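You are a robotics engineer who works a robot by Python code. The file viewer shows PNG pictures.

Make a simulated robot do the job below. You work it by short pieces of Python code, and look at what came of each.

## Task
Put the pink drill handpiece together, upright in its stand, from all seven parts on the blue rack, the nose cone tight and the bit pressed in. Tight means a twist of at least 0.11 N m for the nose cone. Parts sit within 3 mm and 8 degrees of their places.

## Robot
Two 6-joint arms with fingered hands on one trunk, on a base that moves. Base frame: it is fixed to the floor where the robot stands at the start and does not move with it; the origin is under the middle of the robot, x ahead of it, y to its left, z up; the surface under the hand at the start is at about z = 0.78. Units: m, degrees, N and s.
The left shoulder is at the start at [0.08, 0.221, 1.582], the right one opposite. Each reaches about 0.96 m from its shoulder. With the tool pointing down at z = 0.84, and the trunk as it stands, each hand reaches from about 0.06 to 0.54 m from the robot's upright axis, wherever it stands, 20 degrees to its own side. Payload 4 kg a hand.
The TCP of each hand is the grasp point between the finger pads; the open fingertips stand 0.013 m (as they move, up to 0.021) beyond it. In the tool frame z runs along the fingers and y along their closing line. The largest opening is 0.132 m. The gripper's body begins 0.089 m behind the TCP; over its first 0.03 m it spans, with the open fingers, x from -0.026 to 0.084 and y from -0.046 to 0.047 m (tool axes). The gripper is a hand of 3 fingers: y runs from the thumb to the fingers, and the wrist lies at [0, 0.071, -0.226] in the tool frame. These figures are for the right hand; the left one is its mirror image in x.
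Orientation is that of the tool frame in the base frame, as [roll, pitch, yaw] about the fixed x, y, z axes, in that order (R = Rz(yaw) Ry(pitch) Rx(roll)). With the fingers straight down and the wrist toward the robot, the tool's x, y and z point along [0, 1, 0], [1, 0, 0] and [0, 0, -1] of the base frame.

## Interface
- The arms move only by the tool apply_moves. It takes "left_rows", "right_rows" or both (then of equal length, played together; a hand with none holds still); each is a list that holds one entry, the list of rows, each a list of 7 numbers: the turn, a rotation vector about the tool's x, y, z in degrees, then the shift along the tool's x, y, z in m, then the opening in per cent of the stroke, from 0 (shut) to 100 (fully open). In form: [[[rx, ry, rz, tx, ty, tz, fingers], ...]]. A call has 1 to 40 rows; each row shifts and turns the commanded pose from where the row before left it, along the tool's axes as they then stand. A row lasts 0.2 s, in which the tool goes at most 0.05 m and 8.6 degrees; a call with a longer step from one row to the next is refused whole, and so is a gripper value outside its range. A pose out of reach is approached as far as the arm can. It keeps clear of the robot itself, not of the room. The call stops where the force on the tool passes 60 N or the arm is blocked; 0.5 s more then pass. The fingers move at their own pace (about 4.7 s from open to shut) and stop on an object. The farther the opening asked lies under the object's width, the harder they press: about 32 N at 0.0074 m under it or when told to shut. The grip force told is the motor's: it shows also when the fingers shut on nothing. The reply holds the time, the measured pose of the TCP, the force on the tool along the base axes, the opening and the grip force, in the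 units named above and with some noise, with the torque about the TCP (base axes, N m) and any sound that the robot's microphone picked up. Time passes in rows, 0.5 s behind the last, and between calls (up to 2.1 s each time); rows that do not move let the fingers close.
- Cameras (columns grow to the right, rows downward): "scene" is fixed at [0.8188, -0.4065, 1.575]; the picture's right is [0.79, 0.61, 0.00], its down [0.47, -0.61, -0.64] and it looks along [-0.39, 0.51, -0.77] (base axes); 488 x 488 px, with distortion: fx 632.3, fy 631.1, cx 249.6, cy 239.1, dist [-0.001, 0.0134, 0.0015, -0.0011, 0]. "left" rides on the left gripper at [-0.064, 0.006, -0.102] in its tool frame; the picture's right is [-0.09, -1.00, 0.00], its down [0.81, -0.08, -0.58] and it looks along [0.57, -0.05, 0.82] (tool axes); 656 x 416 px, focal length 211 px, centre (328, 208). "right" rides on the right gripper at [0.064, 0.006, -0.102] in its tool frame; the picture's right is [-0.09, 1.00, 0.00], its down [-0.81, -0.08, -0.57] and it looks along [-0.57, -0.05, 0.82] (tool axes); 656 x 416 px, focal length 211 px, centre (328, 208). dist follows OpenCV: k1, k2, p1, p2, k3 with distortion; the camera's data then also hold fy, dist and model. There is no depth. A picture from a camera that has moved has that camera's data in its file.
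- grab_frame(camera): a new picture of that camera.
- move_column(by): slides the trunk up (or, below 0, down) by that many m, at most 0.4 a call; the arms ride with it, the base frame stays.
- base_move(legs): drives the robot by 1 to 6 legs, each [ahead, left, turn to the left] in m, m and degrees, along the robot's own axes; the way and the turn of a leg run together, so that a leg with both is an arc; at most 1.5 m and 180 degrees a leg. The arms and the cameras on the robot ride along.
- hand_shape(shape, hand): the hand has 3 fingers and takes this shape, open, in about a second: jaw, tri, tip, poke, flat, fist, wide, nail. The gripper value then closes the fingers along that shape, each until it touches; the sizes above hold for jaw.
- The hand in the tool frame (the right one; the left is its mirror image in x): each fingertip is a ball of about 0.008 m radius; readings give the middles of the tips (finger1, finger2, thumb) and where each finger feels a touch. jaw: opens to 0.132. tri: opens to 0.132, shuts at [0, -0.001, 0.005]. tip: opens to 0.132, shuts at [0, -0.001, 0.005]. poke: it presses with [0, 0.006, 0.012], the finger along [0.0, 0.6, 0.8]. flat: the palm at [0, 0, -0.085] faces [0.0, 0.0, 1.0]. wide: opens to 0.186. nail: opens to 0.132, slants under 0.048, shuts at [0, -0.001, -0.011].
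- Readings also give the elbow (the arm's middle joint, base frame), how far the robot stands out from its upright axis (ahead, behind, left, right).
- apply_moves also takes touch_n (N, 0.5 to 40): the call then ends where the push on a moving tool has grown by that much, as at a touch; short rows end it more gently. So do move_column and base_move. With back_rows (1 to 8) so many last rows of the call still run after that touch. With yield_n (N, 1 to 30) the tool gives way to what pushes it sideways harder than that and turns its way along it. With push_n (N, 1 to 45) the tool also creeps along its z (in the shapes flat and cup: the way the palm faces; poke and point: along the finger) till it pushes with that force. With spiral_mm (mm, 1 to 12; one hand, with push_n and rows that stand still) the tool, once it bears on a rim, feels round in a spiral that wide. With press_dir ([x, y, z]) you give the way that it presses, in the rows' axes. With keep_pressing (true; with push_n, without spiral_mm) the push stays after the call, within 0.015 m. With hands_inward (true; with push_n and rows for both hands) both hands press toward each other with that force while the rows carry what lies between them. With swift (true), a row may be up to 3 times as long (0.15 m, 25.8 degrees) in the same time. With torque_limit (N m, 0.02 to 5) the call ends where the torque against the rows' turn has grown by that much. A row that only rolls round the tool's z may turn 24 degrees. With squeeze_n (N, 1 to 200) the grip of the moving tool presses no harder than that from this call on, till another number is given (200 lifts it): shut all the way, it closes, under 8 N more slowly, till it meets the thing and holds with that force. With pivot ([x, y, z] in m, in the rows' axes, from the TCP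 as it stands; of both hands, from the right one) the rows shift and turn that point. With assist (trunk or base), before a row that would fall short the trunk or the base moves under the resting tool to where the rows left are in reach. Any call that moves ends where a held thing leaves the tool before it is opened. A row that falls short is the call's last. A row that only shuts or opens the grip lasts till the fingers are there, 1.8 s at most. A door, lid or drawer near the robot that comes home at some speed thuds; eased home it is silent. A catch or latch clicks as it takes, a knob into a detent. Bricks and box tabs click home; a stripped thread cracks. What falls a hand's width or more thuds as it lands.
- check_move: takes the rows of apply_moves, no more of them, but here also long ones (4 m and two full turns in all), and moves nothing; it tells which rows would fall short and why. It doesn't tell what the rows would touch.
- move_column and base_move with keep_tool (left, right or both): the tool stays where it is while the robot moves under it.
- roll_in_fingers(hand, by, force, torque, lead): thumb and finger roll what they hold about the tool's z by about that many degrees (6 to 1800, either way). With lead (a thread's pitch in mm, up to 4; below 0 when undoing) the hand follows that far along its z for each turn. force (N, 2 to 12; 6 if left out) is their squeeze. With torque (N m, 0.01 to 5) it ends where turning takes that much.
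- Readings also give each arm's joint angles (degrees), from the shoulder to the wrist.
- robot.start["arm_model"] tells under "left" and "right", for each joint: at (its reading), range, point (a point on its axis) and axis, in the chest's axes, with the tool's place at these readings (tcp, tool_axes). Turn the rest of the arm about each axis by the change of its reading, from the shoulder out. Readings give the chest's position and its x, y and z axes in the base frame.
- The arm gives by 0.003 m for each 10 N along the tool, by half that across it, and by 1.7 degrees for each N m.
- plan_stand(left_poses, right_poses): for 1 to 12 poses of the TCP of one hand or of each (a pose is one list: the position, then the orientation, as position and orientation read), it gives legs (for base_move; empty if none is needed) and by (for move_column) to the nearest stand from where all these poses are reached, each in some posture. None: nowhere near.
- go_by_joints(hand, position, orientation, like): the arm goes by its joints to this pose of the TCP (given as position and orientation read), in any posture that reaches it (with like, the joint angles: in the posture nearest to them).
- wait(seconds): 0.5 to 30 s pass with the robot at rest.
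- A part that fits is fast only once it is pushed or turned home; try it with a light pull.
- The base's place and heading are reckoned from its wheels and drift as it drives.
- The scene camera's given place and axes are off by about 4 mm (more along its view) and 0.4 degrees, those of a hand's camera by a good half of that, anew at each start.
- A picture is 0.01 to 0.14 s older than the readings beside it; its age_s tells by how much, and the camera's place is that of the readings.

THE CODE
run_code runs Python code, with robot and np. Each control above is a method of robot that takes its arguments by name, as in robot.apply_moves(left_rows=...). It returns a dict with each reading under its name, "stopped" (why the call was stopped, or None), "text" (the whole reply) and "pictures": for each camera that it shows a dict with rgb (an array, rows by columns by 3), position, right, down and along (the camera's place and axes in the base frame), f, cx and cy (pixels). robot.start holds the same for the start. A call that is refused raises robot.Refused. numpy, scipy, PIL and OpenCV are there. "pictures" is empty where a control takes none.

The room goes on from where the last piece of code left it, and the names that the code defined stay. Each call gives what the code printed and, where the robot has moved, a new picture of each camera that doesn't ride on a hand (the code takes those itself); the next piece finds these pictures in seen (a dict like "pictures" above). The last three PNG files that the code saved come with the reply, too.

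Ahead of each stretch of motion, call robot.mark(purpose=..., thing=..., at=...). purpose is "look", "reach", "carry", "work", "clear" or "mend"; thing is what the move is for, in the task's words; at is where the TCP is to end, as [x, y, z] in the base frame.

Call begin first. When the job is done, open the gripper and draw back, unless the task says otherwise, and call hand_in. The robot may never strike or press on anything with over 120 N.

Request:
begin()

```text
The code runs in /workdir/runs/start0.
clock: 0.0
left_position: [0.6297, 0.2611, 0.9888]
left_orientation: [-179.9, 0.0, 90.0]
left_force: [0.0, 0.2, 0.2]
left_moment: [0.0, 0.01, 0.01]
left_opening: 0.1319
left_grip_force: 0.1
left_shape: jaw
left_fingertips: [[-0.0116, 0.0743, 0.005], [0.0114, 0.0741, 0.0052], [-0.0001, -0.0756, 0.0043]]
left_joint angles: [3.8, 48.4, 0.0, 23.0, -2.6, -111.2, -3.9]
left_elbow: [0.3854, 0.2433, 1.362]
right_position: [0.6178, -0.2885, 0.9888]
right_orientation: [-179.8, 0.0, 90.1]
right_force: [0.4, 0.2, 0.1]
right_moment: [-0.01, 0.01, 0.01]
right_opening: 0.132
right_grip_force: 0.0
right_shape: jaw
right_fingertips: [[0.012, 0.0739, 0.0048], [-0.0119, 0.0745, 0.0051], [0.0002, -0.0753, 0.0043]]
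right_joint angles: [6.4, 43.0, 0.0, 33.5, -4.6, -116.1, -7.0]
right_elbow: [0.3618, -0.2523, 1.3345]
trunk travel left (down, up): [-0.834, 0.006]
robot x, y, heading: [0.0029, -0.0016, -0.1]
stands out: [0.757, 0.29, 0.303, 0.332]
chest position: [0.0061, -0.0, 1.582]
chest axes: [[1.0, 0.0, -0.0038], [0.0, 1.0, 0.0001], [0.0038, -0.0001, 1.0]]
at 0 s; pictures: scene
```

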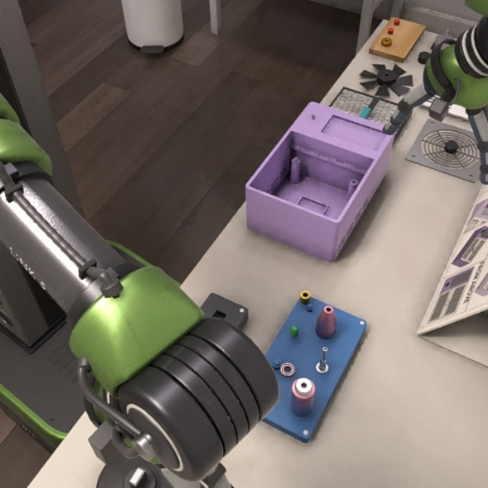

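```python
from PIL import Image
import json
def save(p,name,scale=2,crop=None):
    im=Image.fromarray(p['rgb'])
    if crop: im=im.crop(crop)
    im=im.resize((int(im.width*scale),int(im.height*scale)),Image.LANCZOS); im.save(name)
print(robot.start.keys())
print(robot.start['arm_model'])
P={}
for c in ['scene','left','right']:
    r=robot.grab_frame(camera=c)
    p=r['pictures'][c]; P[c]=p
    print(c,{k:v for k,v in p.items() if k!='rgb'})
    save(p,c+'.png',2)
print(r['text'])
```

```text
dict_keys(['stopped', 'text', 'clock', 'left_position', 'left_orientation', 'left_force', 'left_moment', 'left_opening', 'left_grip_force', 'left_shape', 'left_fingertips', 'left_joint angles', 'left_elbow', 'right_position', 'right_orientation', 'right_force', 'right_moment', 'right_opening', 'right_grip_force', 'right_shape', 'right_fingertips', 'right_joint angles', 'right_elbow', 'trunk travel left (down, up)', 'robot x, y, heading', 'stands out', 'chest position', 'chest axes', 'pictures', 'arm_model'])
{'left': {'at': [3.79, 48.37, 0.0, 23.01, -2.6, -111.18, -3.85], 'range': [[-107.0, 107.0], [-66.0, 124.0], [0.0, 0.0], [2.0, 147.0], [-164.0, 164.0], [-115.0, 115.0], [-172.0, 172.0]], 'point': [[0.0736, 0.2209, 0.104], [0.074, 0.2209, 0.0004], [0.1582, 0.2265, -0.074], [0.3796, 0.2411, -0.2192], [0.4713, 0.2472, -0.2897], [0.6915, 0.2618, -0.3631], [0.6468, 0.2617, -0.417]], 'axis': [[-0.0038, 0.0001, 1.0], [0.0662, -0.9978, 0.0003], [0.0, 0.0, 0.0], [0.0662, -0.9978, 0.0003], [-0.9468, -0.0627, 0.3156], [0.0518, -0.9977, -0.0426], [0.6381, 0.0002, 0.7699]], 'slides': [False, False, False, False, False, False, False], 'tcp': [0.6222, 0.2617, -0.5891], 'tool_axes': [[-0.0001, 1.0, -0.0002], [1.0, 0.0001, 0.006], [0.006, -0.0002, -1.0]]}, 'right': {'at': [6.43, 42.97, 0.0, 33.5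, -4.58, -116.08, -6.96], 'range': [[-107.0, 107.0], [-66.0, 124.0], [0.0, 0.0], [2.0, 147.0], [-164.0, 164.0], [-115.0, 115.0], [-172.0, 172.0]], 'point': [[0.0736, -0.2207, 0.1041], [0.074, -0.2207, 0.0004], [0.1505, -0.2293, -0.0816], [0.3565, -0.2525, -0.247], [0.4537, -0.2634, -0.3091], [0.6786, -0.2887, -0.3626], [0.6339, -0.2887, -0.4165]], 'axis': [[0.0038, -0.0001, -1.0], [-0.112, -0.9937, -0.0004], [0.0, 0.0, 0.0], [-0.112, -0.9937, -0.0004], [0.967, -0.1089, -0.2301], [-0.0934, -0.9926, 0.0773], [-0.6379, 0.0001, -0.7701]], 'slides': [False, False, False, False, False, False, False], 'tcp': [0.6093, -0.2887, -0.5887], 'tool_axes': [[0.0001, 1.0, 0.0], [1.0, -0.0001, 0.0063], [0.0063, 0.0, -1.0]]}}
scene {'position': array([ 0.8188, -0.4065,  1.575 ]), 'right': array([0.7945, 0.6072, 0.    ]), 'down': array([ 0.4681, -0.6125, -0.6369]), 'along': array([-0.3867,  0.5061, -0.7709]), 'f': 632.3, 'cx': 249.6, 'cy': 239.1, 'fy': 631.1, 'dist': array([-0.001 ,  0.0134,  0.0015, -0.0011,  0.    ]), 'model': 'radial', 'age_s': 0.119}
left {'position': array([0.6359, 0.1958, 1.0902]), 'right': array([-0.9956, -0.0936,  0.001 ]), 'down': array([-0.076 ,  0.8149,  0.5747]), 'along': array([-0.0547,  0.5721, -0.8184]), 'f': 210.8, 'cx': 328.0, 'cy': 208.0, 'age_s': 0.095}
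right {'position': array([ 0.6234, -0.225 ,  1.09  ]), 'right': array([ 0.9958, -0.0922, -0.0014]), 'down': array([-0.0746, -0.8152,  0.5744]), 'along': array([-0.0541, -0.5718, -0.8186]), 'f': 210.8, 'cx': 328.0, 'cy': 208.0, 'age_s': 0.089}
taken
at 0 s; pictures: scene.png, left.png, right.png
```

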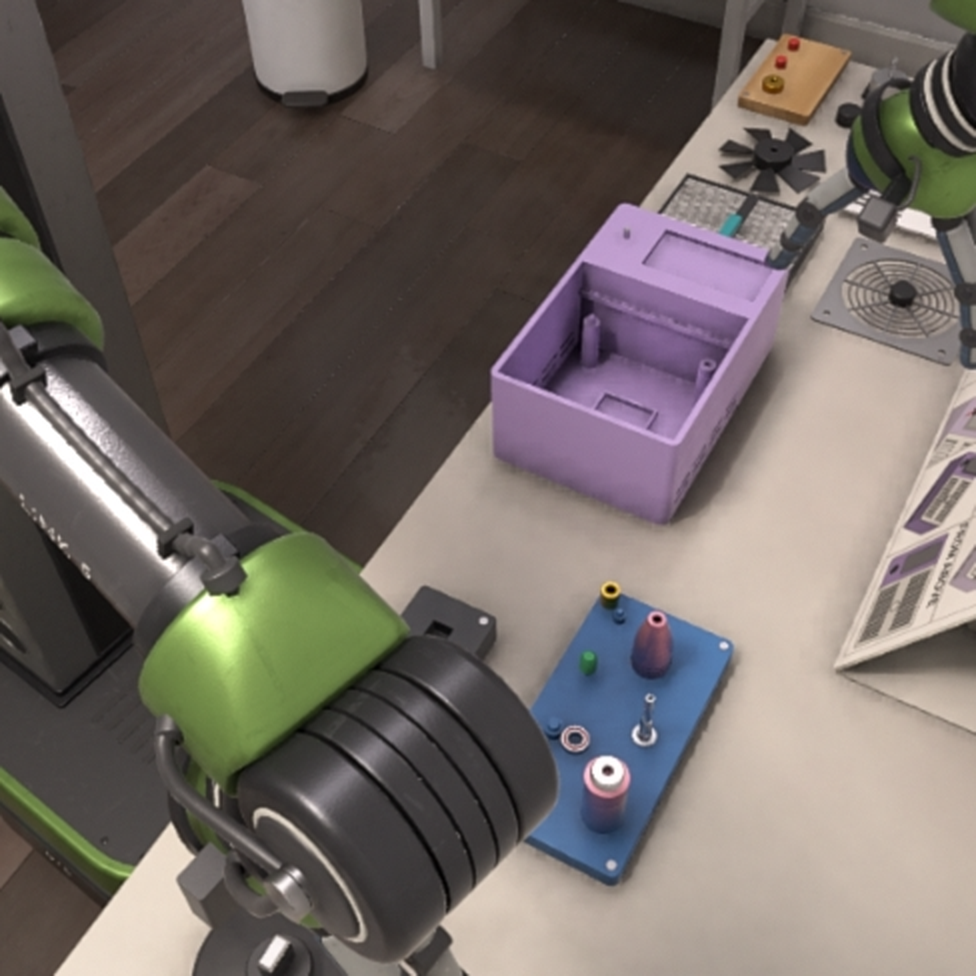

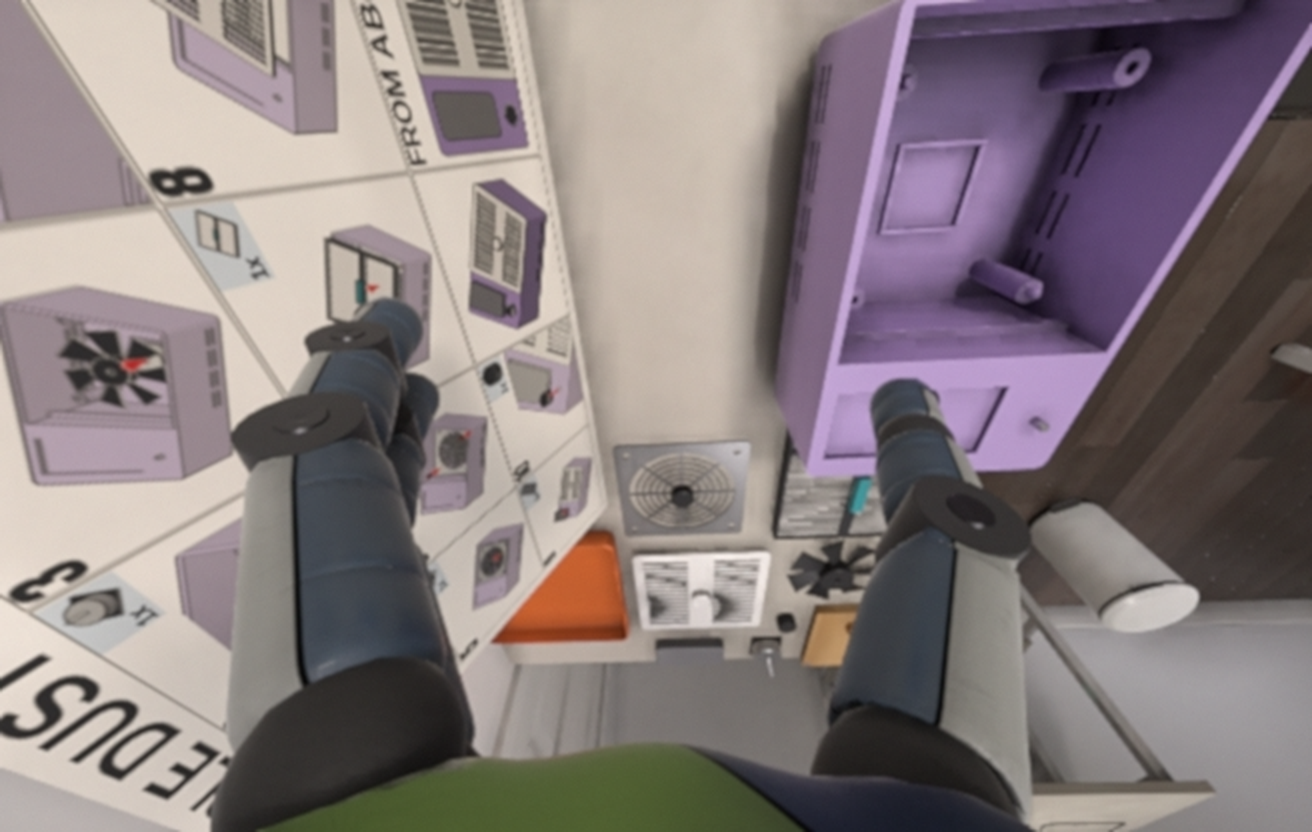

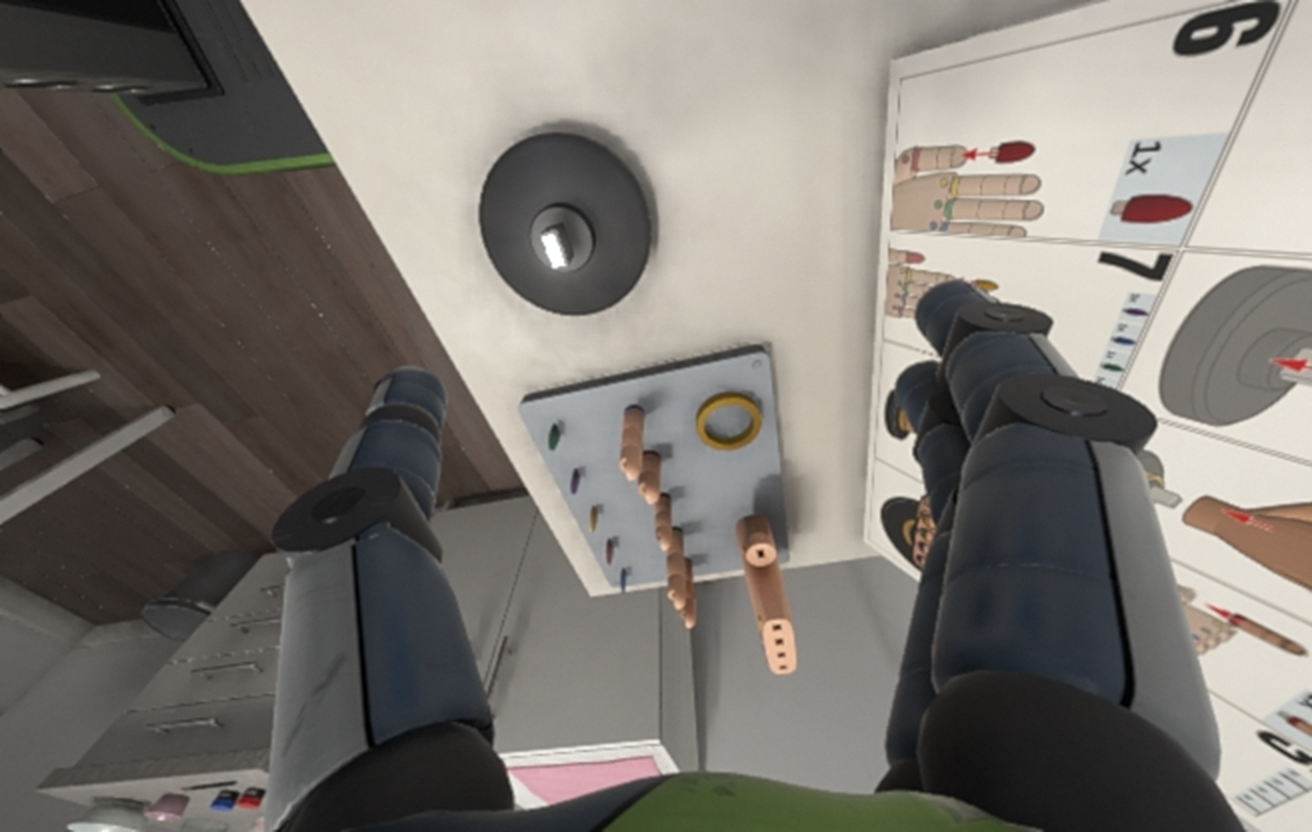

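```python
import cv2
def avg(c,n=8):
    A=[]
    for i in range(n):
        p=robot.grab_frame(camera=c)['pictures'][c]; A.append(p['rgb'].astype(float))
    q=dict(p); q['rgb']=np.clip(np.mean(A,0)+.5,0,255).astype(np.uint8); return q
S0=avg('scene',10)
save(S0,'a.png',6,(190,275,380,450))
def ray(p,u,v):
    fy=p.get('fy',p['f'])
    if 'dist' in p:
        K=np.array([[p['f'],0,p['cx']],[0,fy,p['cy']],[0,0,1]])
        x,y=cv2.undistortPoints(np.array([[[u,v]]],float),K,np.array(p['dist']))[0,0]
    else: x=(u-p['cx'])/p['f']; y=(v-p['cy'])/fy
    d=p['right']*x+p['down']*y+p['along']; return np.array(p['position']),d/np.linalg.norm(d)
def onz(p,u,v,z):
    o,d=ray(p,u,v); return o+d*(z-o[2])/d[2]
def proj(p,X):
    X=np.array(X,float)-p['position']; c=np.array([X@p['right'],X@p['down'],X@p['along']])
    fy=p.get('fy',p['f'])
    K=np.array([[p['f'],0,p['cx']],[0,fy,p['cy']],[0,0,1]])
    return cv2.projectPoints(c[None],np.zeros(3),np.zeros(3),K,np.array(p.get('dist',np.zeros(5))))[0][0,0]
for n,(u,v) in dict(c1=(366,323),c2=(306,440),c3=(303,295),stand=(221,315),body=(302,408),cone=(325,332),brg=(287,369),sp=(322,368),green=(294,335),yel=(305,301)).items():
    print(n,onz(S0,u,v,0.79).round(4))
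```

```text
c1 [0.6553 0.0858 0.79  ]
c2 [ 0.6841 -0.1117  0.79  ]
c3 [0.5549 0.0709 0.79  ]
stand [ 0.4794 -0.0313  0.79  ]
body [ 0.6556 -0.079   0.79  ]
cone [0.6163 0.0369 0.79  ]
brg [ 0.6069 -0.0444  0.79  ]
sp [ 0.6444 -0.0138  0.79  ]
green [0.5837 0.0058 0.79  ]
yel [0.5633 0.0638 0.79  ]
at 0 s; pictures: a.png
```

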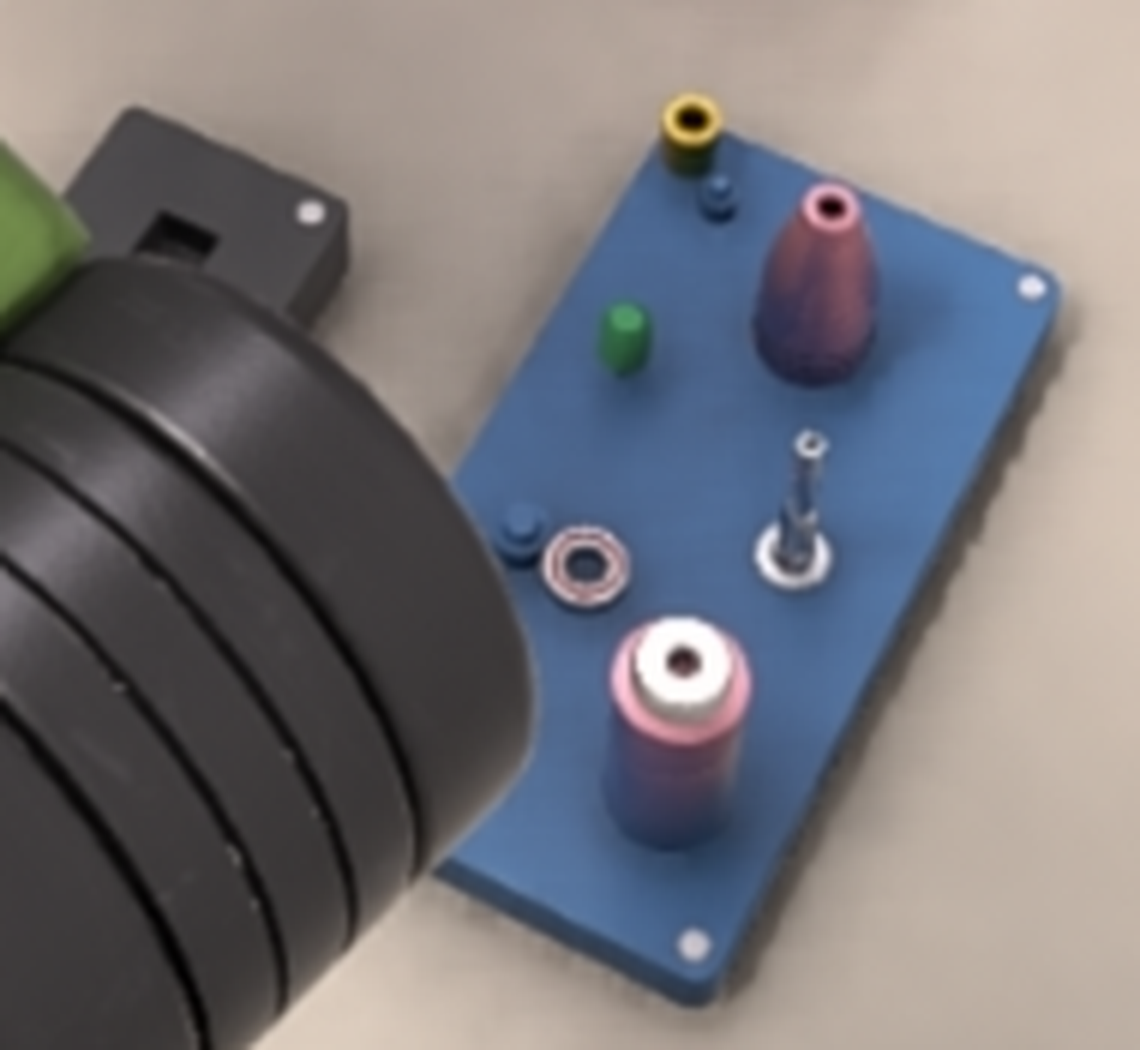

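```python
from scipy.spatial.transform import Rotation as Rot
from scipy.optimize import least_squares
np.set_printoptions(suppress=True,precision=4,linewidth=160)
AM=robot.start['arm_model']
def fk(h,q,full=False):
    m=AM[h]; R=np.eye(3); t=np.zeros(3); pts=[]
    for i in range(7):
        a=np.array(m['axis'][i]); p=np.array(m['point'][i])
        pts.append(R@p+t)
        if np.linalg.norm(a)<.5: continue
        Ri=Rot.from_rotvec(a/np.linalg.norm(a)*np.radians(q[i]-m['at'][i])).as_matrix()
        t=R@(p-Ri@p)+t; R=R@Ri
    pos=R@np.array(m['tcp'])+t; Rt=R@np.array(m['tool_axes']).T
    return (pos,Rt,pts) if full else (pos,Rt)
idx=[0,1,3,4,5,6]
def ik(h,pos,Rt,q0=None):
    m=AM[h]; q0=np.array(m['at'] if q0 is None else q0,float)
    lo=np.array(m['range'])[idx,0]; hi=np.array(m['range'])[idx,1]
    def f(x):
        q=np.zeros(7); q[idx]=x; p,R=fk(h,q)
        return np.r_[(p-pos),0.2*Rot.from_matrix(R@Rt.T).as_rotvec()]
    s=least_squares(f,np.clip(q0[idx],lo+.01,hi-.01),bounds=(lo,hi),x_scale=50,max_nfev=60)
    q=np.zeros(7); q[idx]=s.x; return q,np.linalg.norm(s.fun)
def RY(yaw,roll=180,pitch=0): return Rot.from_euler('xyz',[roll,pitch,yaw],degrees=True).as_matrix()
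print('table edge',[onz(S0,u,v,0.78).round(3) for u,v in [(28,487),(183,283),(246,202),(382,20)]])
print('purple box near corners',[onz(S0,u,v,0.78).round(3) for u,v in [(247,228),(333,261)]])
print('sheet L corner',onz(S0,418,333,0.78), 'sheet R corner',onz(P['right'],446,30,0.78),onz(P['right'],433,271,0.78))
print('round stand',onz(P['right'],283,110,0.79))
for z in [0.86,0.87,0.88,0.89,0.9]: print(z,onz(S0,339,222,z),onz(S0,246,185,z))
print('base front',onz(P['right'],120,86,0.1),onz(P['right'],120,86,0.2),onz(S0,65,436,0.1),onz(S0,65,436,0.2))
for bx,by,cz in [(0,0,1.582),(0,0,1.45),(0,0,1.35),(0,0,1.25)]:
  print('--',bx,by,cz)
  for tgt in [(0.48,-0.03,0.88),(0.655,-0.08,0.80),(0.565,0.06,0.80)]:
    s=''
    for yaw in range(-180,180,15):
        best=None
        for q0 in ([0,40,0,40,0,-90,0],[0,40,0,40,60,-60,90],[0,40,0,40,-60,-60,-90]):
            q,e=ik('left',np.array(tgt)-[bx+.006,by,cz],RY(yaw),q0)
            if e<1e-3: best=q;break
        s+=f'{yaw} ' if best is not None else '. '
    print(tgt,s)
```

```text
table edge [array([ 0.444, -0.364,  0.78 ]), array([ 0.392, -0.017,  0.78 ]), array([0.365, 0.177, 0.78 ]), array([0.265, 0.819, 0.78 ])]
purple box near corners [array([0.402, 0.132, 0.78 ]), array([0.552, 0.16 , 0.78 ])]
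sheet L corner [0.722  0.1233 0.78  ] sheet R corner [ 0.758  -0.2096  0.78  ] [ 0.8243 -0.6373  0.78  ]
round stand [ 0.5593 -0.2729  0.79  ]
0.86 [0.5465 0.1709 0.86  ] [0.3882 0.1477 0.86  ]
0.87 [0.5503 0.1629 0.87  ] [0.3942 0.1399 0.87  ]
0.88 [0.5541 0.1548 0.88  ] [0.4003 0.1322 0.88  ]
0.89 [0.5579 0.1467 0.89  ] [0.4063 0.1244 0.89  ]
0.9 [0.5617 0.1386 0.9   ] [0.4123 0.1167 0.9   ]
base front [-0.2321 -0.2328  0.1   ] [-0.1457 -0.232   0.2   ] [ 0.0997 -0.1954  0.1   ] [ 0.1485 -0.2097  0.2   ]
-- 0 0 1.582
(0.48, -0.03, 0.88) -180 -165 -150 -135 . -105 -90 -75 -60 -45 -30 -15 0 15 30 45 . 75 90 105 120 135 150 165 
(0.655, -0.08, 0.8) . . . . . . . . . . . . . . . . . . . . . . . . 
(0.565, 0.06, 0.8) . . . -135 -120 -105 -90 -75 . . . . . . . . . . . . . . . . 
-- 0 0 1.45
(0.48, -0.03, 0.88) -180 -165 -150 -135 . -105 -90 -75 -60 -45 -30 -15 . . . . . . . . . 135 150 165 
(0.655, -0.08, 0.8) . . . -135 . -105 . . . . . . . . . . . . . . . . . . 
(0.565, 0.06, 0.8) -180 -165 -150 -135 -120 . -90 -75 -60 -45 -30 -15 0 15 30 45 60 75 90 105 120 135 150 165 
-- 0 0 1.35
(0.48, -0.03, 0.88) -180 -165 -150 -135 . -105 -90 -75 -60 -45 -30 . . . . . . . . . . . 150 165 
(0.655, -0.08, 0.8) -180 -165 -150 -135 . -105 -90 -75 -60 -45 . . . . . . . . . . . . . 165 
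(0.565, 0.06, 0.8) -180 -165 -150 -135 -120 . -90 -75 -60 -45 -30 -15 0 . . . . . . . . 135 150 165 
-- 0 0 1.25
(0.48, -0.03, 0.88) -180 -165 -150 -135 . -105 -90 -75 -60 . . . . . . . . . . . . . . 165 
(0.655, -0.08, 0.8) -180 -165 -150 -135 . -105 -90 -75 -60 -45 -30 -15 0 . . . . . . . . 135 150 165 
(0.565, 0.06, 0.8) -180 -165 -150 -135 -120 . -90 -75 -60 -45 -30 -15 . . . . . . . . . . . 165
at 0 s; pictures: none, as the robot has not moved
```

```python
def rodr(a,t):
    K=np.array([[0,-a[2],a[1]],[a[2],0,-a[0]],[-a[1],a[0],0]]); return np.eye(3)+np.sin(t)*K+(1-np.cos(t))*K@K
def fkj(h,q):
    m=AM[h]; R=np.eye(3); t=np.zeros(3); pts=[]; ax=[]
    for i in idx:
        a=np.array(m['axis'][i]); a=a/np.linalg.norm(a); p=np.array(m['point'][i])
        pts.append(R@p+t); ax.append(R@a)
        Ri=rodr(a,np.radians(q[i]-m['at'][i])); t=R@(p-Ri@p)+t; R=R@Ri
    pos=R@np.array(m['tcp'])+t; Rt=R@np.array(m['tool_axes']).T
    ax=np.array(ax); pts=np.array(pts)
    J=np.vstack([np.cross(ax,pos-pts).T,0.25*ax.T]); return pos,Rt,J,pts
def ik(h,pos,Rt,q0):
    m=AM[h]; q=np.array(q0,float); lo=np.array(m['range'])[:,0]; hi=np.array(m['range'])[:,1]
    for it in range(60):
        p,R,J,_=fkj(h,q); e=np.r_[pos-p,0.25*Rot.from_matrix(Rt@R.T).as_rotvec()]
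        if np.linalg.norm(e)<1e-4: break
        d=np.degrees(J.T@np.linalg.solve(J@J.T+1e-4*np.eye(6),e)); d*=min(1,20/np.abs(d).max())
        q[idx]+=d; q=np.clip(q,lo,hi)
    return q,np.linalg.norm(e),np.linalg.svd(J)[1][-1]
for h,yaws,q0 in [('right',[0,-20,-45,-80,-110],[0,10,0,70,0,-50,-100]),('left',[180,200,225,250,275],[0,10,0,70,0,-50,-100])]:
  for cz in [1.42,1.34]:
    print('--',h,cz)
    for tgt in [(0.49,-0.045,0.97),(0.655,-0.08,0.84),(0.61,-0.045,0.80),(0.565,0.06,0.80)]:
        for yaw in yaws:
            res=[ik(h,np.array(tgt)-[.006,0,cz],RY(yaw),q0[:6]+[s]) for s in (-100,100)]
            res.sort(key=lambda r:r[1]); q,e,s=res[0]
            print(tgt,yaw,q.round(0),round(e,3),round(s,3))
```

```text
-- right 1.42
(0.49, -0.045, 0.97) 0 [ -14.   11.    0.  109.   40. -104.  120.] 0.0 0.161
(0.49, -0.045, 0.97) -20 [-16.   7.   0. 113.  32. -94. 136.] 0.0 0.153
(0.49, -0.045, 0.97) -45 [-19.   5.   0. 117.  16. -84. 158.] 0.0 0.139
(0.49, -0.045, 0.97) -80 [ -26.    4.    0.  117.  -10.  -83. -166.] 0.0 0.136
(0.49, -0.045, 0.97) -110 [ -30.    7.    0.  114.  -30.  -92. -139.] 0.0 0.151
(0.655, -0.08, 0.84) 0 [ -7.  34.   0.  51.  40. -82.  92.] 0.0 0.081
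(0.655, -0.08, 0.84) -20 [ -8.  29.   0.  60.  37. -72. 111.] 0.0 0.1
(0.655, -0.08, 0.84) -45 [-10.  24.   0.  67.  25. -60. 138.] 0.0 0.114
(0.655, -0.08, 0.84) -80 [ -14.   22.    0.   70.   -3.  -53. -172.] 0.012 0.111
(0.655, -0.08, 0.84) -110 [ -18.   25.    0.   66.  -27.  -61. -135.] 0.0 0.113
(0.61, -0.045, 0.8) 0 [-11.  27.   0.  56.  40. -78.  94.] 0.0 0.092
(0.61, -0.045, 0.8) -20 [-12.  22.   0.  63.  36. -66. 113.] 0.0 0.107
(0.61, -0.045, 0.8) -45 [-15.  18.   0.  69.  24. -54. 142.] 0.0 0.109
(0.61, -0.045, 0.8) -80 [ -20.   17.    0.   71.   -8.  -49. -167.] 0.0 0.101
(0.61, -0.045, 0.8) -110 [ -23.   20.    0.   67.  -31.  -60. -127.] 0.0 0.112
(0.565, 0.06, 0.8) 0 [-23.  25.   0.  60.  39. -71. 105.] 0.0 0.1
(0.565, 0.06, 0.8) -20 [-25.  21.   0.  66.  32. -60. 125.] 0.0 0.111
(0.565, 0.06, 0.8) -45 [-28.  18.   0.  70.  14. -50. 158.] 0.0 0.103
(0.565, 0.06, 0.8) -80 [ -33.   18.    0.   69.  -19.  -52. -150.] 0.0 0.105
(0.565, 0.06, 0.8) -110 [ -36.   23.    0.   63.  -36.  -66. -114.] 0.0 0.107
-- right 1.34
(0.49, -0.045, 0.97) 0 [ -14.   17.    0.  116.   43. -114.  129.] 0.0 0.163
(0.49, -0.045, 0.97) -20 [ -16.   14.    0.  120.   33. -105.  143.] 0.0 0.158
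(0.49, -0.045, 0.97) -45 [-19.  11.   0. 123.  16. -98. 162.] 0.0 0.149
(0.49, -0.045, 0.97) -80 [ -26.   11.    0.  124.  -10.  -96. -169.] 0.0 0.147
(0.49, -0.045, 0.97) -110 [ -30.   13.    0.  120.  -30. -104. -145.] 0.0 0.157
(0.655, -0.08, 0.84) 0 [ -7.  33.   0.  67.  40. -93. 101.] 0.0 0.109
(0.655, -0.08, 0.84) -20 [ -8.  29.   0.  74.  35. -83. 119.] 0.0 0.124
(0.655, -0.08, 0.84) -45 [-10.  25.   0.  80.  23. -72. 144.] 0.0 0.135
(0.655, -0.08, 0.84) -80 [ -14.   23.    0.   82.   -3.  -66. -172.] 0.016 0.134
(0.655, -0.08, 0.84) -110 [ -18.   25.    0.   79.  -24.  -73. -141.] 0.0 0.135
(0.61, -0.045, 0.8) 0 [-11.  25.   0.  72.  39. -89. 103.] 0.0 0.12
(0.61, -0.045, 0.8) -20 [-12.  21.   0.  78.  34. -78. 121.] 0.0 0.132
(0.61, -0.045, 0.8) -45 [-15.  18.   0.  83.  21. -67. 147.] 0.0 0.131
(0.61, -0.045, 0.8) -80 [ -20.   17.    0.   85.   -7.  -62. -169.] 0.0 0.125
(0.61, -0.045, 0.8) -110 [ -23.   19.    0.   81.  -28.  -71. -135.] 0.0 0.135
(0.565, 0.06, 0.8) 0 [-23.  23.   0.  75.  37. -82. 114.] 0.0 0.127
(0.565, 0.06, 0.8) -20 [-25.  20.   0.  80.  29. -72. 133.] 0.0 0.135
(0.565, 0.06, 0.8) -45 [-28.  17.   0.  84.  12. -63. 161.] 0.0 0.126
(0.565, 0.06, 0.8) -80 [ -33.   18.    0.   83.  -16.  -65. -155.] 0.0 0.128
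(0.565, 0.06, 0.8) -110 [ -36.   22.    0.   78.  -33.  -77. -123.] 0.0 0.132
-- left 1.42
(0.49, -0.045, 0.97) 180 [-26.  15.   0. 103.  36. -97. 127.] 0.0 0.159
(0.49, -0.045, 0.97) 200 [-27.  12.   0. 107.  26. -88. 144.] 0.0 0.153
(0.49, -0.045, 0.97) 225 [-31.  10.   0. 110.   9. -81. 168.] 0.0 0.142
(0.49, -0.045, 0.97) 250 [ -35.   10.    0.  109.  -10.  -81. -167.] 0.0 0.142
(0.49, -0.045, 0.97) 275 [ -39.   12.    0.  107.  -26.  -88. -143.] 0.0 0.153
(0.655, -0.08, 0.84) 180 [-22.  47.   0.  28.  41. -65.  97.] 0.0 0.033
(0.655, -0.08, 0.84) 200 [-23.  39.   0.  42.  34. -57. 120.] 0.0 0.064
(0.655, -0.08, 0.84) 225 [-26.  35.   0.  50.  17. -48. 153.] 0.0 0.083
(0.655, -0.08, 0.84) 250 [ -29.   34.    0.   51.   -8.  -46. -168.] 0.0 0.088
(0.655, -0.08, 0.84) 275 [ -31.   37.    0.   46.  -28.  -53. -132.] 0.0 0.073
(0.61, -0.045, 0.8) 180 [-20.  33.   0.  46.  40. -69.  99.] 0.0 0.072
(0.61, -0.045, 0.8) 200 [-22.  28.   0.  55.  34. -59. 120.] 0.0 0.091
(0.61, -0.045, 0.8) 225 [-24.  24.   0.  60.  18. -48. 152.] 0.0 0.098
(0.61, -0.045, 0.8) 250 [ -28.   23.    0.   61.   -7.  -46. -169.] 0.0 0.097
(0.61, -0.045, 0.8) 275 [ -31.   26.    0.   58.  -28.  -53. -133.] 0.0 0.097
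(0.565, 0.06, 0.8) 180 [-11.  18.   0.  70.  40. -82.  97.] 0.0 0.119
(0.565, 0.06, 0.8) 200 [-12.  14.   0.  75.  36. -70. 115.] 0.0 0.127
(0.565, 0.06, 0.8) 225 [-14.  10.   0.  80.  23. -57. 143.] 0.0 0.111
(0.565, 0.06, 0.8) 250 [-18.   9.   0.  82.   2. -51. 172.] 0.026 0.101
(0.565, 0.06, 0.8) 275 [ -22.   10.    0.   81.  -21.  -56. -147.] 0.0 0.109
-- left 1.34
(0.49, -0.045, 0.97) 180 [ -25.   21.    0.  109.   37. -106.  134.] 0.0 0.164
(0.49, -0.045, 0.97) 200 [-27.  18.   0. 113.  26. -99. 149.] 0.0 0.161
(0.49, -0.045, 0.97) 225 [-31.  16.   0. 116.   9. -93. 170.] 0.0 0.154
(0.49, -0.045, 0.97) 250 [ -35.   16.    0.  116.  -10.  -94. -169.] 0.0 0.154
(0.49, -0.045, 0.97) 275 [ -39.   18.    0.  113.  -27.  -99. -148.] 0.0 0.161
(0.655, -0.08, 0.84) 180 [-22.  41.   0.  52.  38. -79. 109.] 0.0 0.081
(0.655, -0.08, 0.84) 200 [-23.  37.   0.  60.  30. -70. 129.] 0.0 0.099
(0.655, -0.08, 0.84) 225 [-26.  33.   0.  66.  14. -62. 158.] 0.0 0.114
(0.655, -0.08, 0.84) 250 [ -29.   33.    0.   67.   -6.  -60. -170.] 0.0 0.117
(0.655, -0.08, 0.84) 275 [ -31.   35.    0.   63.  -25.  -66. -140.] 0.0 0.106
(0.61, -0.045, 0.8) 180 [-20.  30.   0.  65.  38. -81. 109.] 0.0 0.107
(0.61, -0.045, 0.8) 200 [-22.  26.   0.  71.  31. -71. 128.] 0.0 0.121
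(0.61, -0.045, 0.8) 225 [-24.  23.   0.  76.  15. -62. 157.] 0.0 0.125
(0.61, -0.045, 0.8) 250 [ -28.   22.    0.   76.   -6.  -59. -171.] 0.0 0.123
(0.61, -0.045, 0.8) 275 [ -31.   24.    0.   74.  -24.  -66. -141.] 0.0 0.126
(0.565, 0.06, 0.8) 180 [-11.  18.   0.  84.  39. -92. 105.] 0.0 0.14
(0.565, 0.06, 0.8) 200 [-12.  14.   0.  89.  34. -81. 123.] 0.0 0.145
(0.565, 0.06, 0.8) 225 [-14.  11.   0.  93.  21. -69. 148.] 0.0 0.131
(0.565, 0.06, 0.8) 250 [-18.   9.   0.  95.   1. -65. 172.] 0.028 0.122
(0.565, 0.06, 0.8) 275 [ -22.   10.    0.   94.  -18.  -68. -152.] 0.0 0.129
at 0 s; pictures: none, as the robot has not moved
```

```python
from scipy.spatial.transform import Slerp
from scipy.interpolate import CubicSpline, PchipInterpolator
def state(n=1,c='scene'):
    rs=[robot.grab_frame(camera=c) for i in range(n)]; return rs
r=robot.grab_frame(camera='left'); print(r.keys())
LAST=robot.start
def pose(h,r=None):
    r=r or LAST
    return np.array(r[h+'_position']),Rot.from_euler('xyz',r[h+'_orientation'],degrees=True).as_matrix()
def smooth_path(pts,rad):
    pts=[np.array(p,float) for p in pts]; out=[pts[0]]
    for i in range(1,len(pts)-1):
        a,b,c=pts[i-1:i+2]; la=np.linalg.norm(b-a); lc=np.linalg.norm(c-b)
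        p0=b+(a-b)*min(rad/la,.5); p2=b+(c-b)*min(rad/lc,.5)
        for t in np.linspace(0,1,12): out.append((1-t)**2*p0+2*t*(1-t)*b+t*t*p2)
    out.append(pts[-1]); return np.array(out)
def mkrows(p0,R0,way,R1,g,n=None,v=0.03,w=7.5,rad=0.03,rspan=(0,1)):
    way=np.atleast_2d(way); path=smooth_path([p0]+list(way),rad)
    s=np.r_[0,np.cumsum(np.linalg.norm(np.diff(path,axis=0),axis=1))]; L=s[-1]
    rv=Rot.from_matrix(R0.T@R1).as_rotvec(); A=np.degrees(np.linalg.norm(rv))
    if n is None: n=int(min(40,max(2,np.ceil(1.5*max(L/v,A/w/(rspan[1]-rspan[0]))))))
    rows=[]; p=np.array(p0,float); R=R0
    for i in range(1,n+1):
        t=i/n; u=t*t*(3-2*t)
        pn=np.array([np.interp(u*L,s,path[:,k]) for k in range(3)])
        ur=np.clip((u-rspan[0])/(rspan[1]-rspan[0]),0,1)
        Rn=R0@Rot.from_rotvec(rv*ur).as_matrix()
        rows.append([float(x) for x in [*np.degrees(Rot.from_matrix(R.T@Rn).as_rotvec()),*(R.T@(pn-p)),g(t) if callable(g) else g]]); p,R=pn,Rn
    return rows
def Rview(az,pitch):
    a,b=np.radians([az,pitch]); z=np.array([np.cos(a)*np.cos(b),np.sin(a)*np.cos(b),-np.sin(b)]); x=np.array([-np.sin(a),np.cos(a),0]); return np.c_[x,np.cross(z,x),z]
RV=Rview(57,40); C=np.array([0.385,-0.19,0.95]); TV=C-RV@np.array([0.064,0.006,-0.102]); print(TV)
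camR=dict(position=C,right=RV@np.array([-0.09,1,0]),down=RV@np.array([-.81,-.08,-.57]),along=RV@np.array([-.57,-.05,.82]),f=211,cx=328,cy=208)
for X in [(0.485,-0.04,0.8),(0.485,-0.04,0.88),(0.485,-0.04,0.98),(0.655,-0.08,0.8),(0.565,0.06,0.8),(0.607,-0.044,0.8),TV]: print(X,proj(camR,X))
for cz in (1.582,1.37): print(ik('right',TV-[.006,0,cz],RV,[0,10,0,70,0,-50,-50]))
RW=RY(189)
lr=mkrows(*pose('left'),[0.585,0.0,0.975],RW,100,n=20); rr=mkrows(*pose('right'),[[0.53,-0.235,0.96],TV],RV,15,n=20)
print(robot.check_move(left_rows=[lr],right_rows=[rr])['text'])
```

```text
dict_keys(['stopped', 'text', 'taken', 'pictures'])
[ 0.4791 -0.1626  0.8798]
(0.485, -0.04, 0.8) [329.2656  64.0645]
(0.485, -0.04, 0.88) [416.8716  54.89  ]
(0.485, -0.04, 0.98) [647.89    30.6966]
(0.655, -0.08, 0.8) [363.2827 189.8863]
(0.565, 0.06, 0.8) [392.231  67.692]
(0.607, -0.044, 0.8) [365.1103 151.2746]
[ 0.4791 -0.1626  0.8798] [327.5795 197.8022]
(array([  8.4527,  -3.967 ,   0.    ,  78.4692,   9.5973, -70.7872, -68.3109]), np.float64(5.82648997518096e-05), np.float64(0.11196395267834454))
(array([   8.4346,   -5.9979,    0.    ,  116.4932,    9.4391, -106.3125,  -62.432 ]), np.float64(4.5028262399392304e-05), np.float64(0.14447319886883925))
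right hand would fall short: row 2, 3, 4, 5, 6, 7, 8, 9, 10 (row 2: joint 5 at its end (1 is at the shoulder); short by 0.005 m and 2.0 degrees; another posture of the arm reaches the last pose; with assist the robot looks for a place from which the rows are in reach)
left fingertips at the last pose, as now bent (base frame): [[0.582, 0.075, 0.971], [0.558, 0.072, 0.971], [0.593, -0.074, 0.972]]
right fingertips at the last pose, as now bent (base frame): [[0.494, -0.113, 0.934], [0.514, -0.126, 0.934], [0.452, -0.2, 0.82]]
at 0 s; pictures: scene
```

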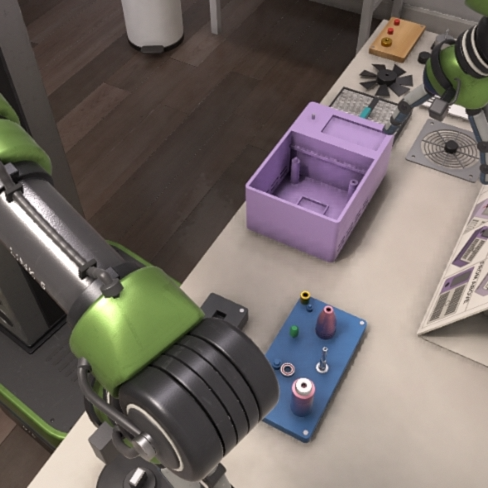

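```python
for rs in (0.15,0.25,0.35):
    rr=mkrows(*pose('right'),[[0.53,-0.225,0.935],TV],RV,15,n=24,rspan=(rs,1))
    lr=mkrows(*pose('left'),[0.585,0.0,0.975],RW,100,n=24)
    print(rs,np.linalg.norm(np.array(rr)[:,:3],axis=1).max(),robot.check_move(left_rows=[lr],right_rows=[rr])['text'].split('\n')[0])
```

```text
0.15 5.462425161445481 right hand would fall short: row 3, 5, 6, 7, 8, 9, 10 (row 3: joint 5 at its end (1 is at the shoulder); short by 0.006 m and 0.0 degrees; another posture of the arm reaches the last pose; with assist the robot looks for a place from which the rows are in reach)
0.25 6.190748516304882 right hand would fall short: row 3, 5, 7, 8, 9, 10, 11 (row 3: joint 5 at its end (1 is at the shoulder); short by 0.006 m and 0.0 degrees; another posture of the arm reaches the last pose; with assist the robot looks for a place from which the rows are in reach)
0.35 7.143171364967171 right hand would fall short: row 3, 5, 7, 8, 9, 10, 11 (row 3: joint 5 at its end (1 is at the shoulder); short by 0.006 m and 0.0 degrees; another posture of the arm reaches the last pose; with assist the robot looks for a place from which the rows are in reach)
at 0 s; pictures: scene
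```

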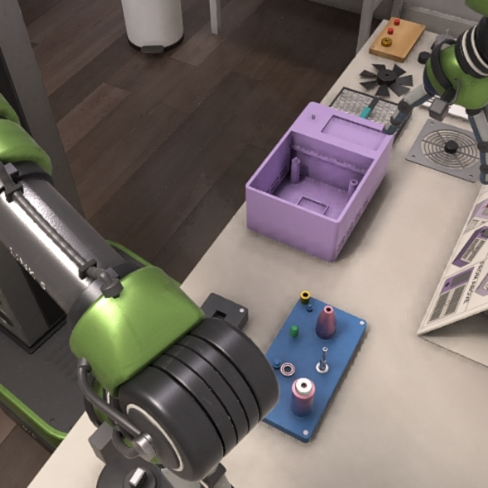

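```python
for re_ in (0.8,0.65,0.55):
    rr=mkrows(*pose('right'),[[0.54,-0.235,0.925],TV],RV,15,n=24,rspan=(0,re_))
    print(re_,np.linalg.norm(np.array(rr)[:,:3],axis=1).max(),robot.check_move(left_rows=[lr],right_rows=[rr])['text'].split('\n')[0])
    p,R=pose('right'); q=np.array(AM['right']['at']); out=[]
    for row in rr:
        p=p+R@row[3:6]; R=R@Rot.from_rotvec(np.radians(row[:3])).as_matrix(); q,e,s=ik('right',p-[.006,0,1.578],R,q); out.append((round(q[5]),round(e*1000)))
    print(out)
```

```text
0.8 5.803826734035834 right hand would fall short: row 3, 5 (row 3: joint 5 at its end (1 is at the shoulder); short by 0.007 m and 2.0 degrees; another posture of the arm reaches the last pose; with assist the robot looks for a place from which the rows are in reach)
[(-115, 0), (-115, 5), (-115, 9), (-115, 11), (-115, 9), (-115, 4), (-114, 0), (-112, 0), (-109, 0), (-105, 0), (-101, 0), (-97, 0), (-92, 0), (-88, 0), (-84, 0), (-79, 0), (-76, 0), (-74, 0), (-74, 0), (-73, 0), (-72, 0), (-72, 0), (-72, 0), (-71, 0)]
0.65 7.143171364967171 right hand would fall short: row 3, 5 (row 3: joint 5 at its end (1 is at the shoulder); short by 0.004 m and 2.0 degrees; another posture of the arm reaches the last pose; with assist the robot looks for a place from which the rows are in reach)
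[(-115, 0), (-115, 5), (-115, 10), (-115, 10), (-115, 6), (-115, 0), (-112, 0), (-109, 0), (-105, 0), (-100, 0), (-95, 0), (-90, 0), (-85, 0), (-80, 0), (-77, 0), (-76, 0), (-75, 0), (-74, 0), (-74, 0), (-73, 0), (-72, 0), (-72, 0), (-72, 0), (-71, 0)]
0.55 8.441929794961197 right hand would fall short: row 2, 3, 4 (row 2: joint 5 at its end (1 is at the shoulder); short by 0.003 m and 2.0 degrees; another posture of the arm reaches the last pose; with assist the robot looks for a place from which the rows are in reach)
[(-115, 0), (-115, 6), (-115, 10), (-115, 9), (-115, 3), (-113, 0), (-110, 0), (-106, 0), (-101, 0), (-96, 0), (-90, 0), (-84, 0), (-79, 0), (-78, 0), (-77, 0), (-76, 0), (-75, 0), (-74, 0), (-74, 0), (-73, 0), (-72, 0), (-72, 0), (-72, 0), (-71, 0)]
at 0 s; pictures: scene
```

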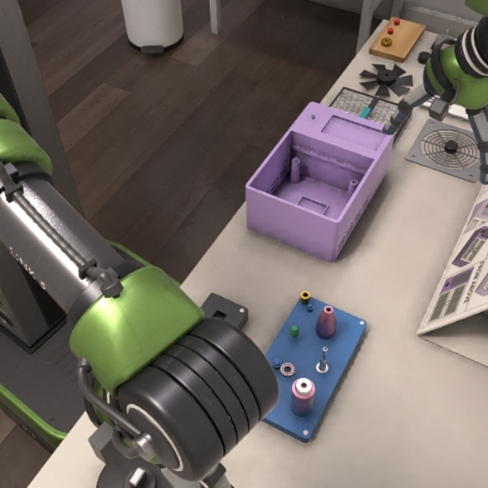

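```python
def rows_from(p,R,poses,g):
    rows=[]
    for pn,Rn in poses:
        rows.append([float(x) for x in [*np.degrees(Rot.from_matrix(R.T@Rn).as_rotvec()),*(R.T@(pn-p)),g]]); p,R=pn,Rn
    return rows
q0=np.array(AM['right']['at']); p0,R0=pose('right'); off=p0-fk('right',q0)[0]
q1=ik('right',TV-off,RV,[0,10,0,70,0,-50,-50])[0]
poses=[]; n=18
for i in range(1,n+1):
    t=i/n; u=t*t*(3-2*t); p,R=fk('right',q0+(q1-q0)*u); poses.append((p+off,Rot.from_matrix(R).as_matrix()))
    if i%3==0: print(p+off, 'thumb',p+off+R@[0,-.075,.004])
rr=rows_from(p0,R0,poses,15); lr=mkrows(*pose('left'),[0.585,0.0,0.975],RW,100,n=n)
print(np.linalg.norm(np.array(rr)[:,:3],axis=1).max(),np.linalg.norm(np.array(lr)[:,:3],axis=1).max())
print(robot.check_move(left_rows=[lr],right_rows=[rr])['text'])
```

```text
[ 0.6147 -0.2781  0.968 ] thumb [ 0.5403 -0.2822  0.959 ]
[ 0.6016 -0.252   0.9257] thumb [ 0.5307 -0.2653  0.9047]
[ 0.5729 -0.219   0.8907] thumb [ 0.5119 -0.2426  0.8537]
[ 0.5324 -0.1893  0.8761] thumb [ 0.4868 -0.2208  0.8254]
[ 0.4951 -0.1696  0.8769] thumb [ 0.4641 -0.2058  0.8189]
[ 0.4791 -0.1626  0.8799] thumb [ 0.4545 -0.2004  0.8199]
6.310323144895683 8.216052475460488
every row is in reach
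left fingertips at the last pose, as now bent (base frame): [[0.582, 0.075, 0.971], [0.558, 0.072, 0.971], [0.593, -0.074, 0.972]]
right fingertips at the last pose, as now bent (base frame): [[0.494, -0.113, 0.934], [0.514, -0.126, 0.934], [0.452, -0.2, 0.82]]
at 0 s; pictures: scene
```

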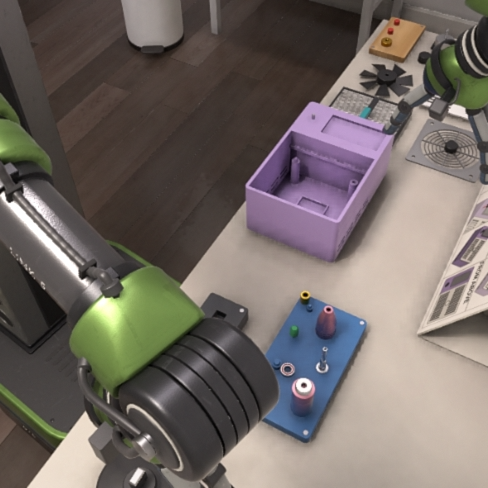

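```python
def tri(obs):
    A=np.zeros((3,3)); b=np.zeros(3); rs=[ray(*o) for o in obs]
    for o,d in rs: M=np.eye(3)-np.outer(d,d); A+=M; b+=M@o
    X=np.linalg.solve(A,b); return X,np.array([np.linalg.norm(np.cross(X-o,d)) for o,d in rs])
post=tri([(P['right'],278,124),(S0,138,476)]); print('post',post)
assert post[0][2]<0.865
poses2=[(p+[0,0,0.018*np.sin(np.pi*(((i+1)/n)**2*(3-2*(i+1)/n)))],R) for i,(p,R) in enumerate(poses)]
rr=rows_from(p0,R0,poses2,15)
def show(r,hs=('left',)):
    global LAST
    LAST=r
    print('t',r['clock'],'stopped:',r['stopped'],'| chest',r['chest position'])
    for h in hs: print(' ',h,r[h+'_position'],r[h+'_orientation'],'F',r[h+'_force'],'M',r[h+'_moment'],'open',r[h+'_opening'],'grip',r[h+'_grip_force'],'\n   tips',r[h+'_fingertips'],'q',r[h+'_joint angles'])
    for k in r:
        if k not in robot.start: print('  ',k,':',r[k])
    return r
robot.mark(purpose='reach',thing='parts on the blue rack',at=[0.585,0.0,0.975])
r=show(robot.apply_moves(left_rows=[lr],right_rows=[rr]),('left','right'))
S1=avg('scene',8); L1=avg('left',6); R1=avg('right',6)
save(S1,'a.png',5,(160,270,380,450)); save(L1,'b.png',2); save(R1,'c.png',2)
```

```text
post (array([ 0.5588, -0.281 ,  0.8289]), array([0.0004, 0.0004]))
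t 5.0 stopped: None | chest [0.0031, -0.0008, 1.581]
  left [0.5825, -0.0009, 0.9753] [-179.9, -0.1, -171.2] F [0.1, 0.4, 0.9] M [0.0, 0.01, 0.03] open 0.1319 grip 0.1 
   tips [[-0.0116, 0.0743, 0.005], [0.0114, 0.0741, 0.0052], [-0.0001, -0.0756, 0.0043]] q [-17.1, 21.1, 0.0, 67.8, 37.4, -72.8, 109.7]
  right [0.4761, -0.1615, 0.8796] [130.0, 0.0, 147.1] F [0.9, -0.4, 0.3] M [-0.04, 0.01, 0.0] open 0.0193 grip 0.1 
   tips [[0.0112, 0.018, 0.0043], [-0.0116, 0.0179, 0.0057], [0.0001, -0.0183, 0.0043]] q [8.3, -4.7, 0.0, 79.8, 9.6, -71.0, -68.2]
   left joints allow a turn about the tool's z of : [100.0, -50.0]
   right joints allow a turn about the tool's z of : [260.0, -70.0]
at 5 s; pictures: scene, a.png, b.png, c.png
```

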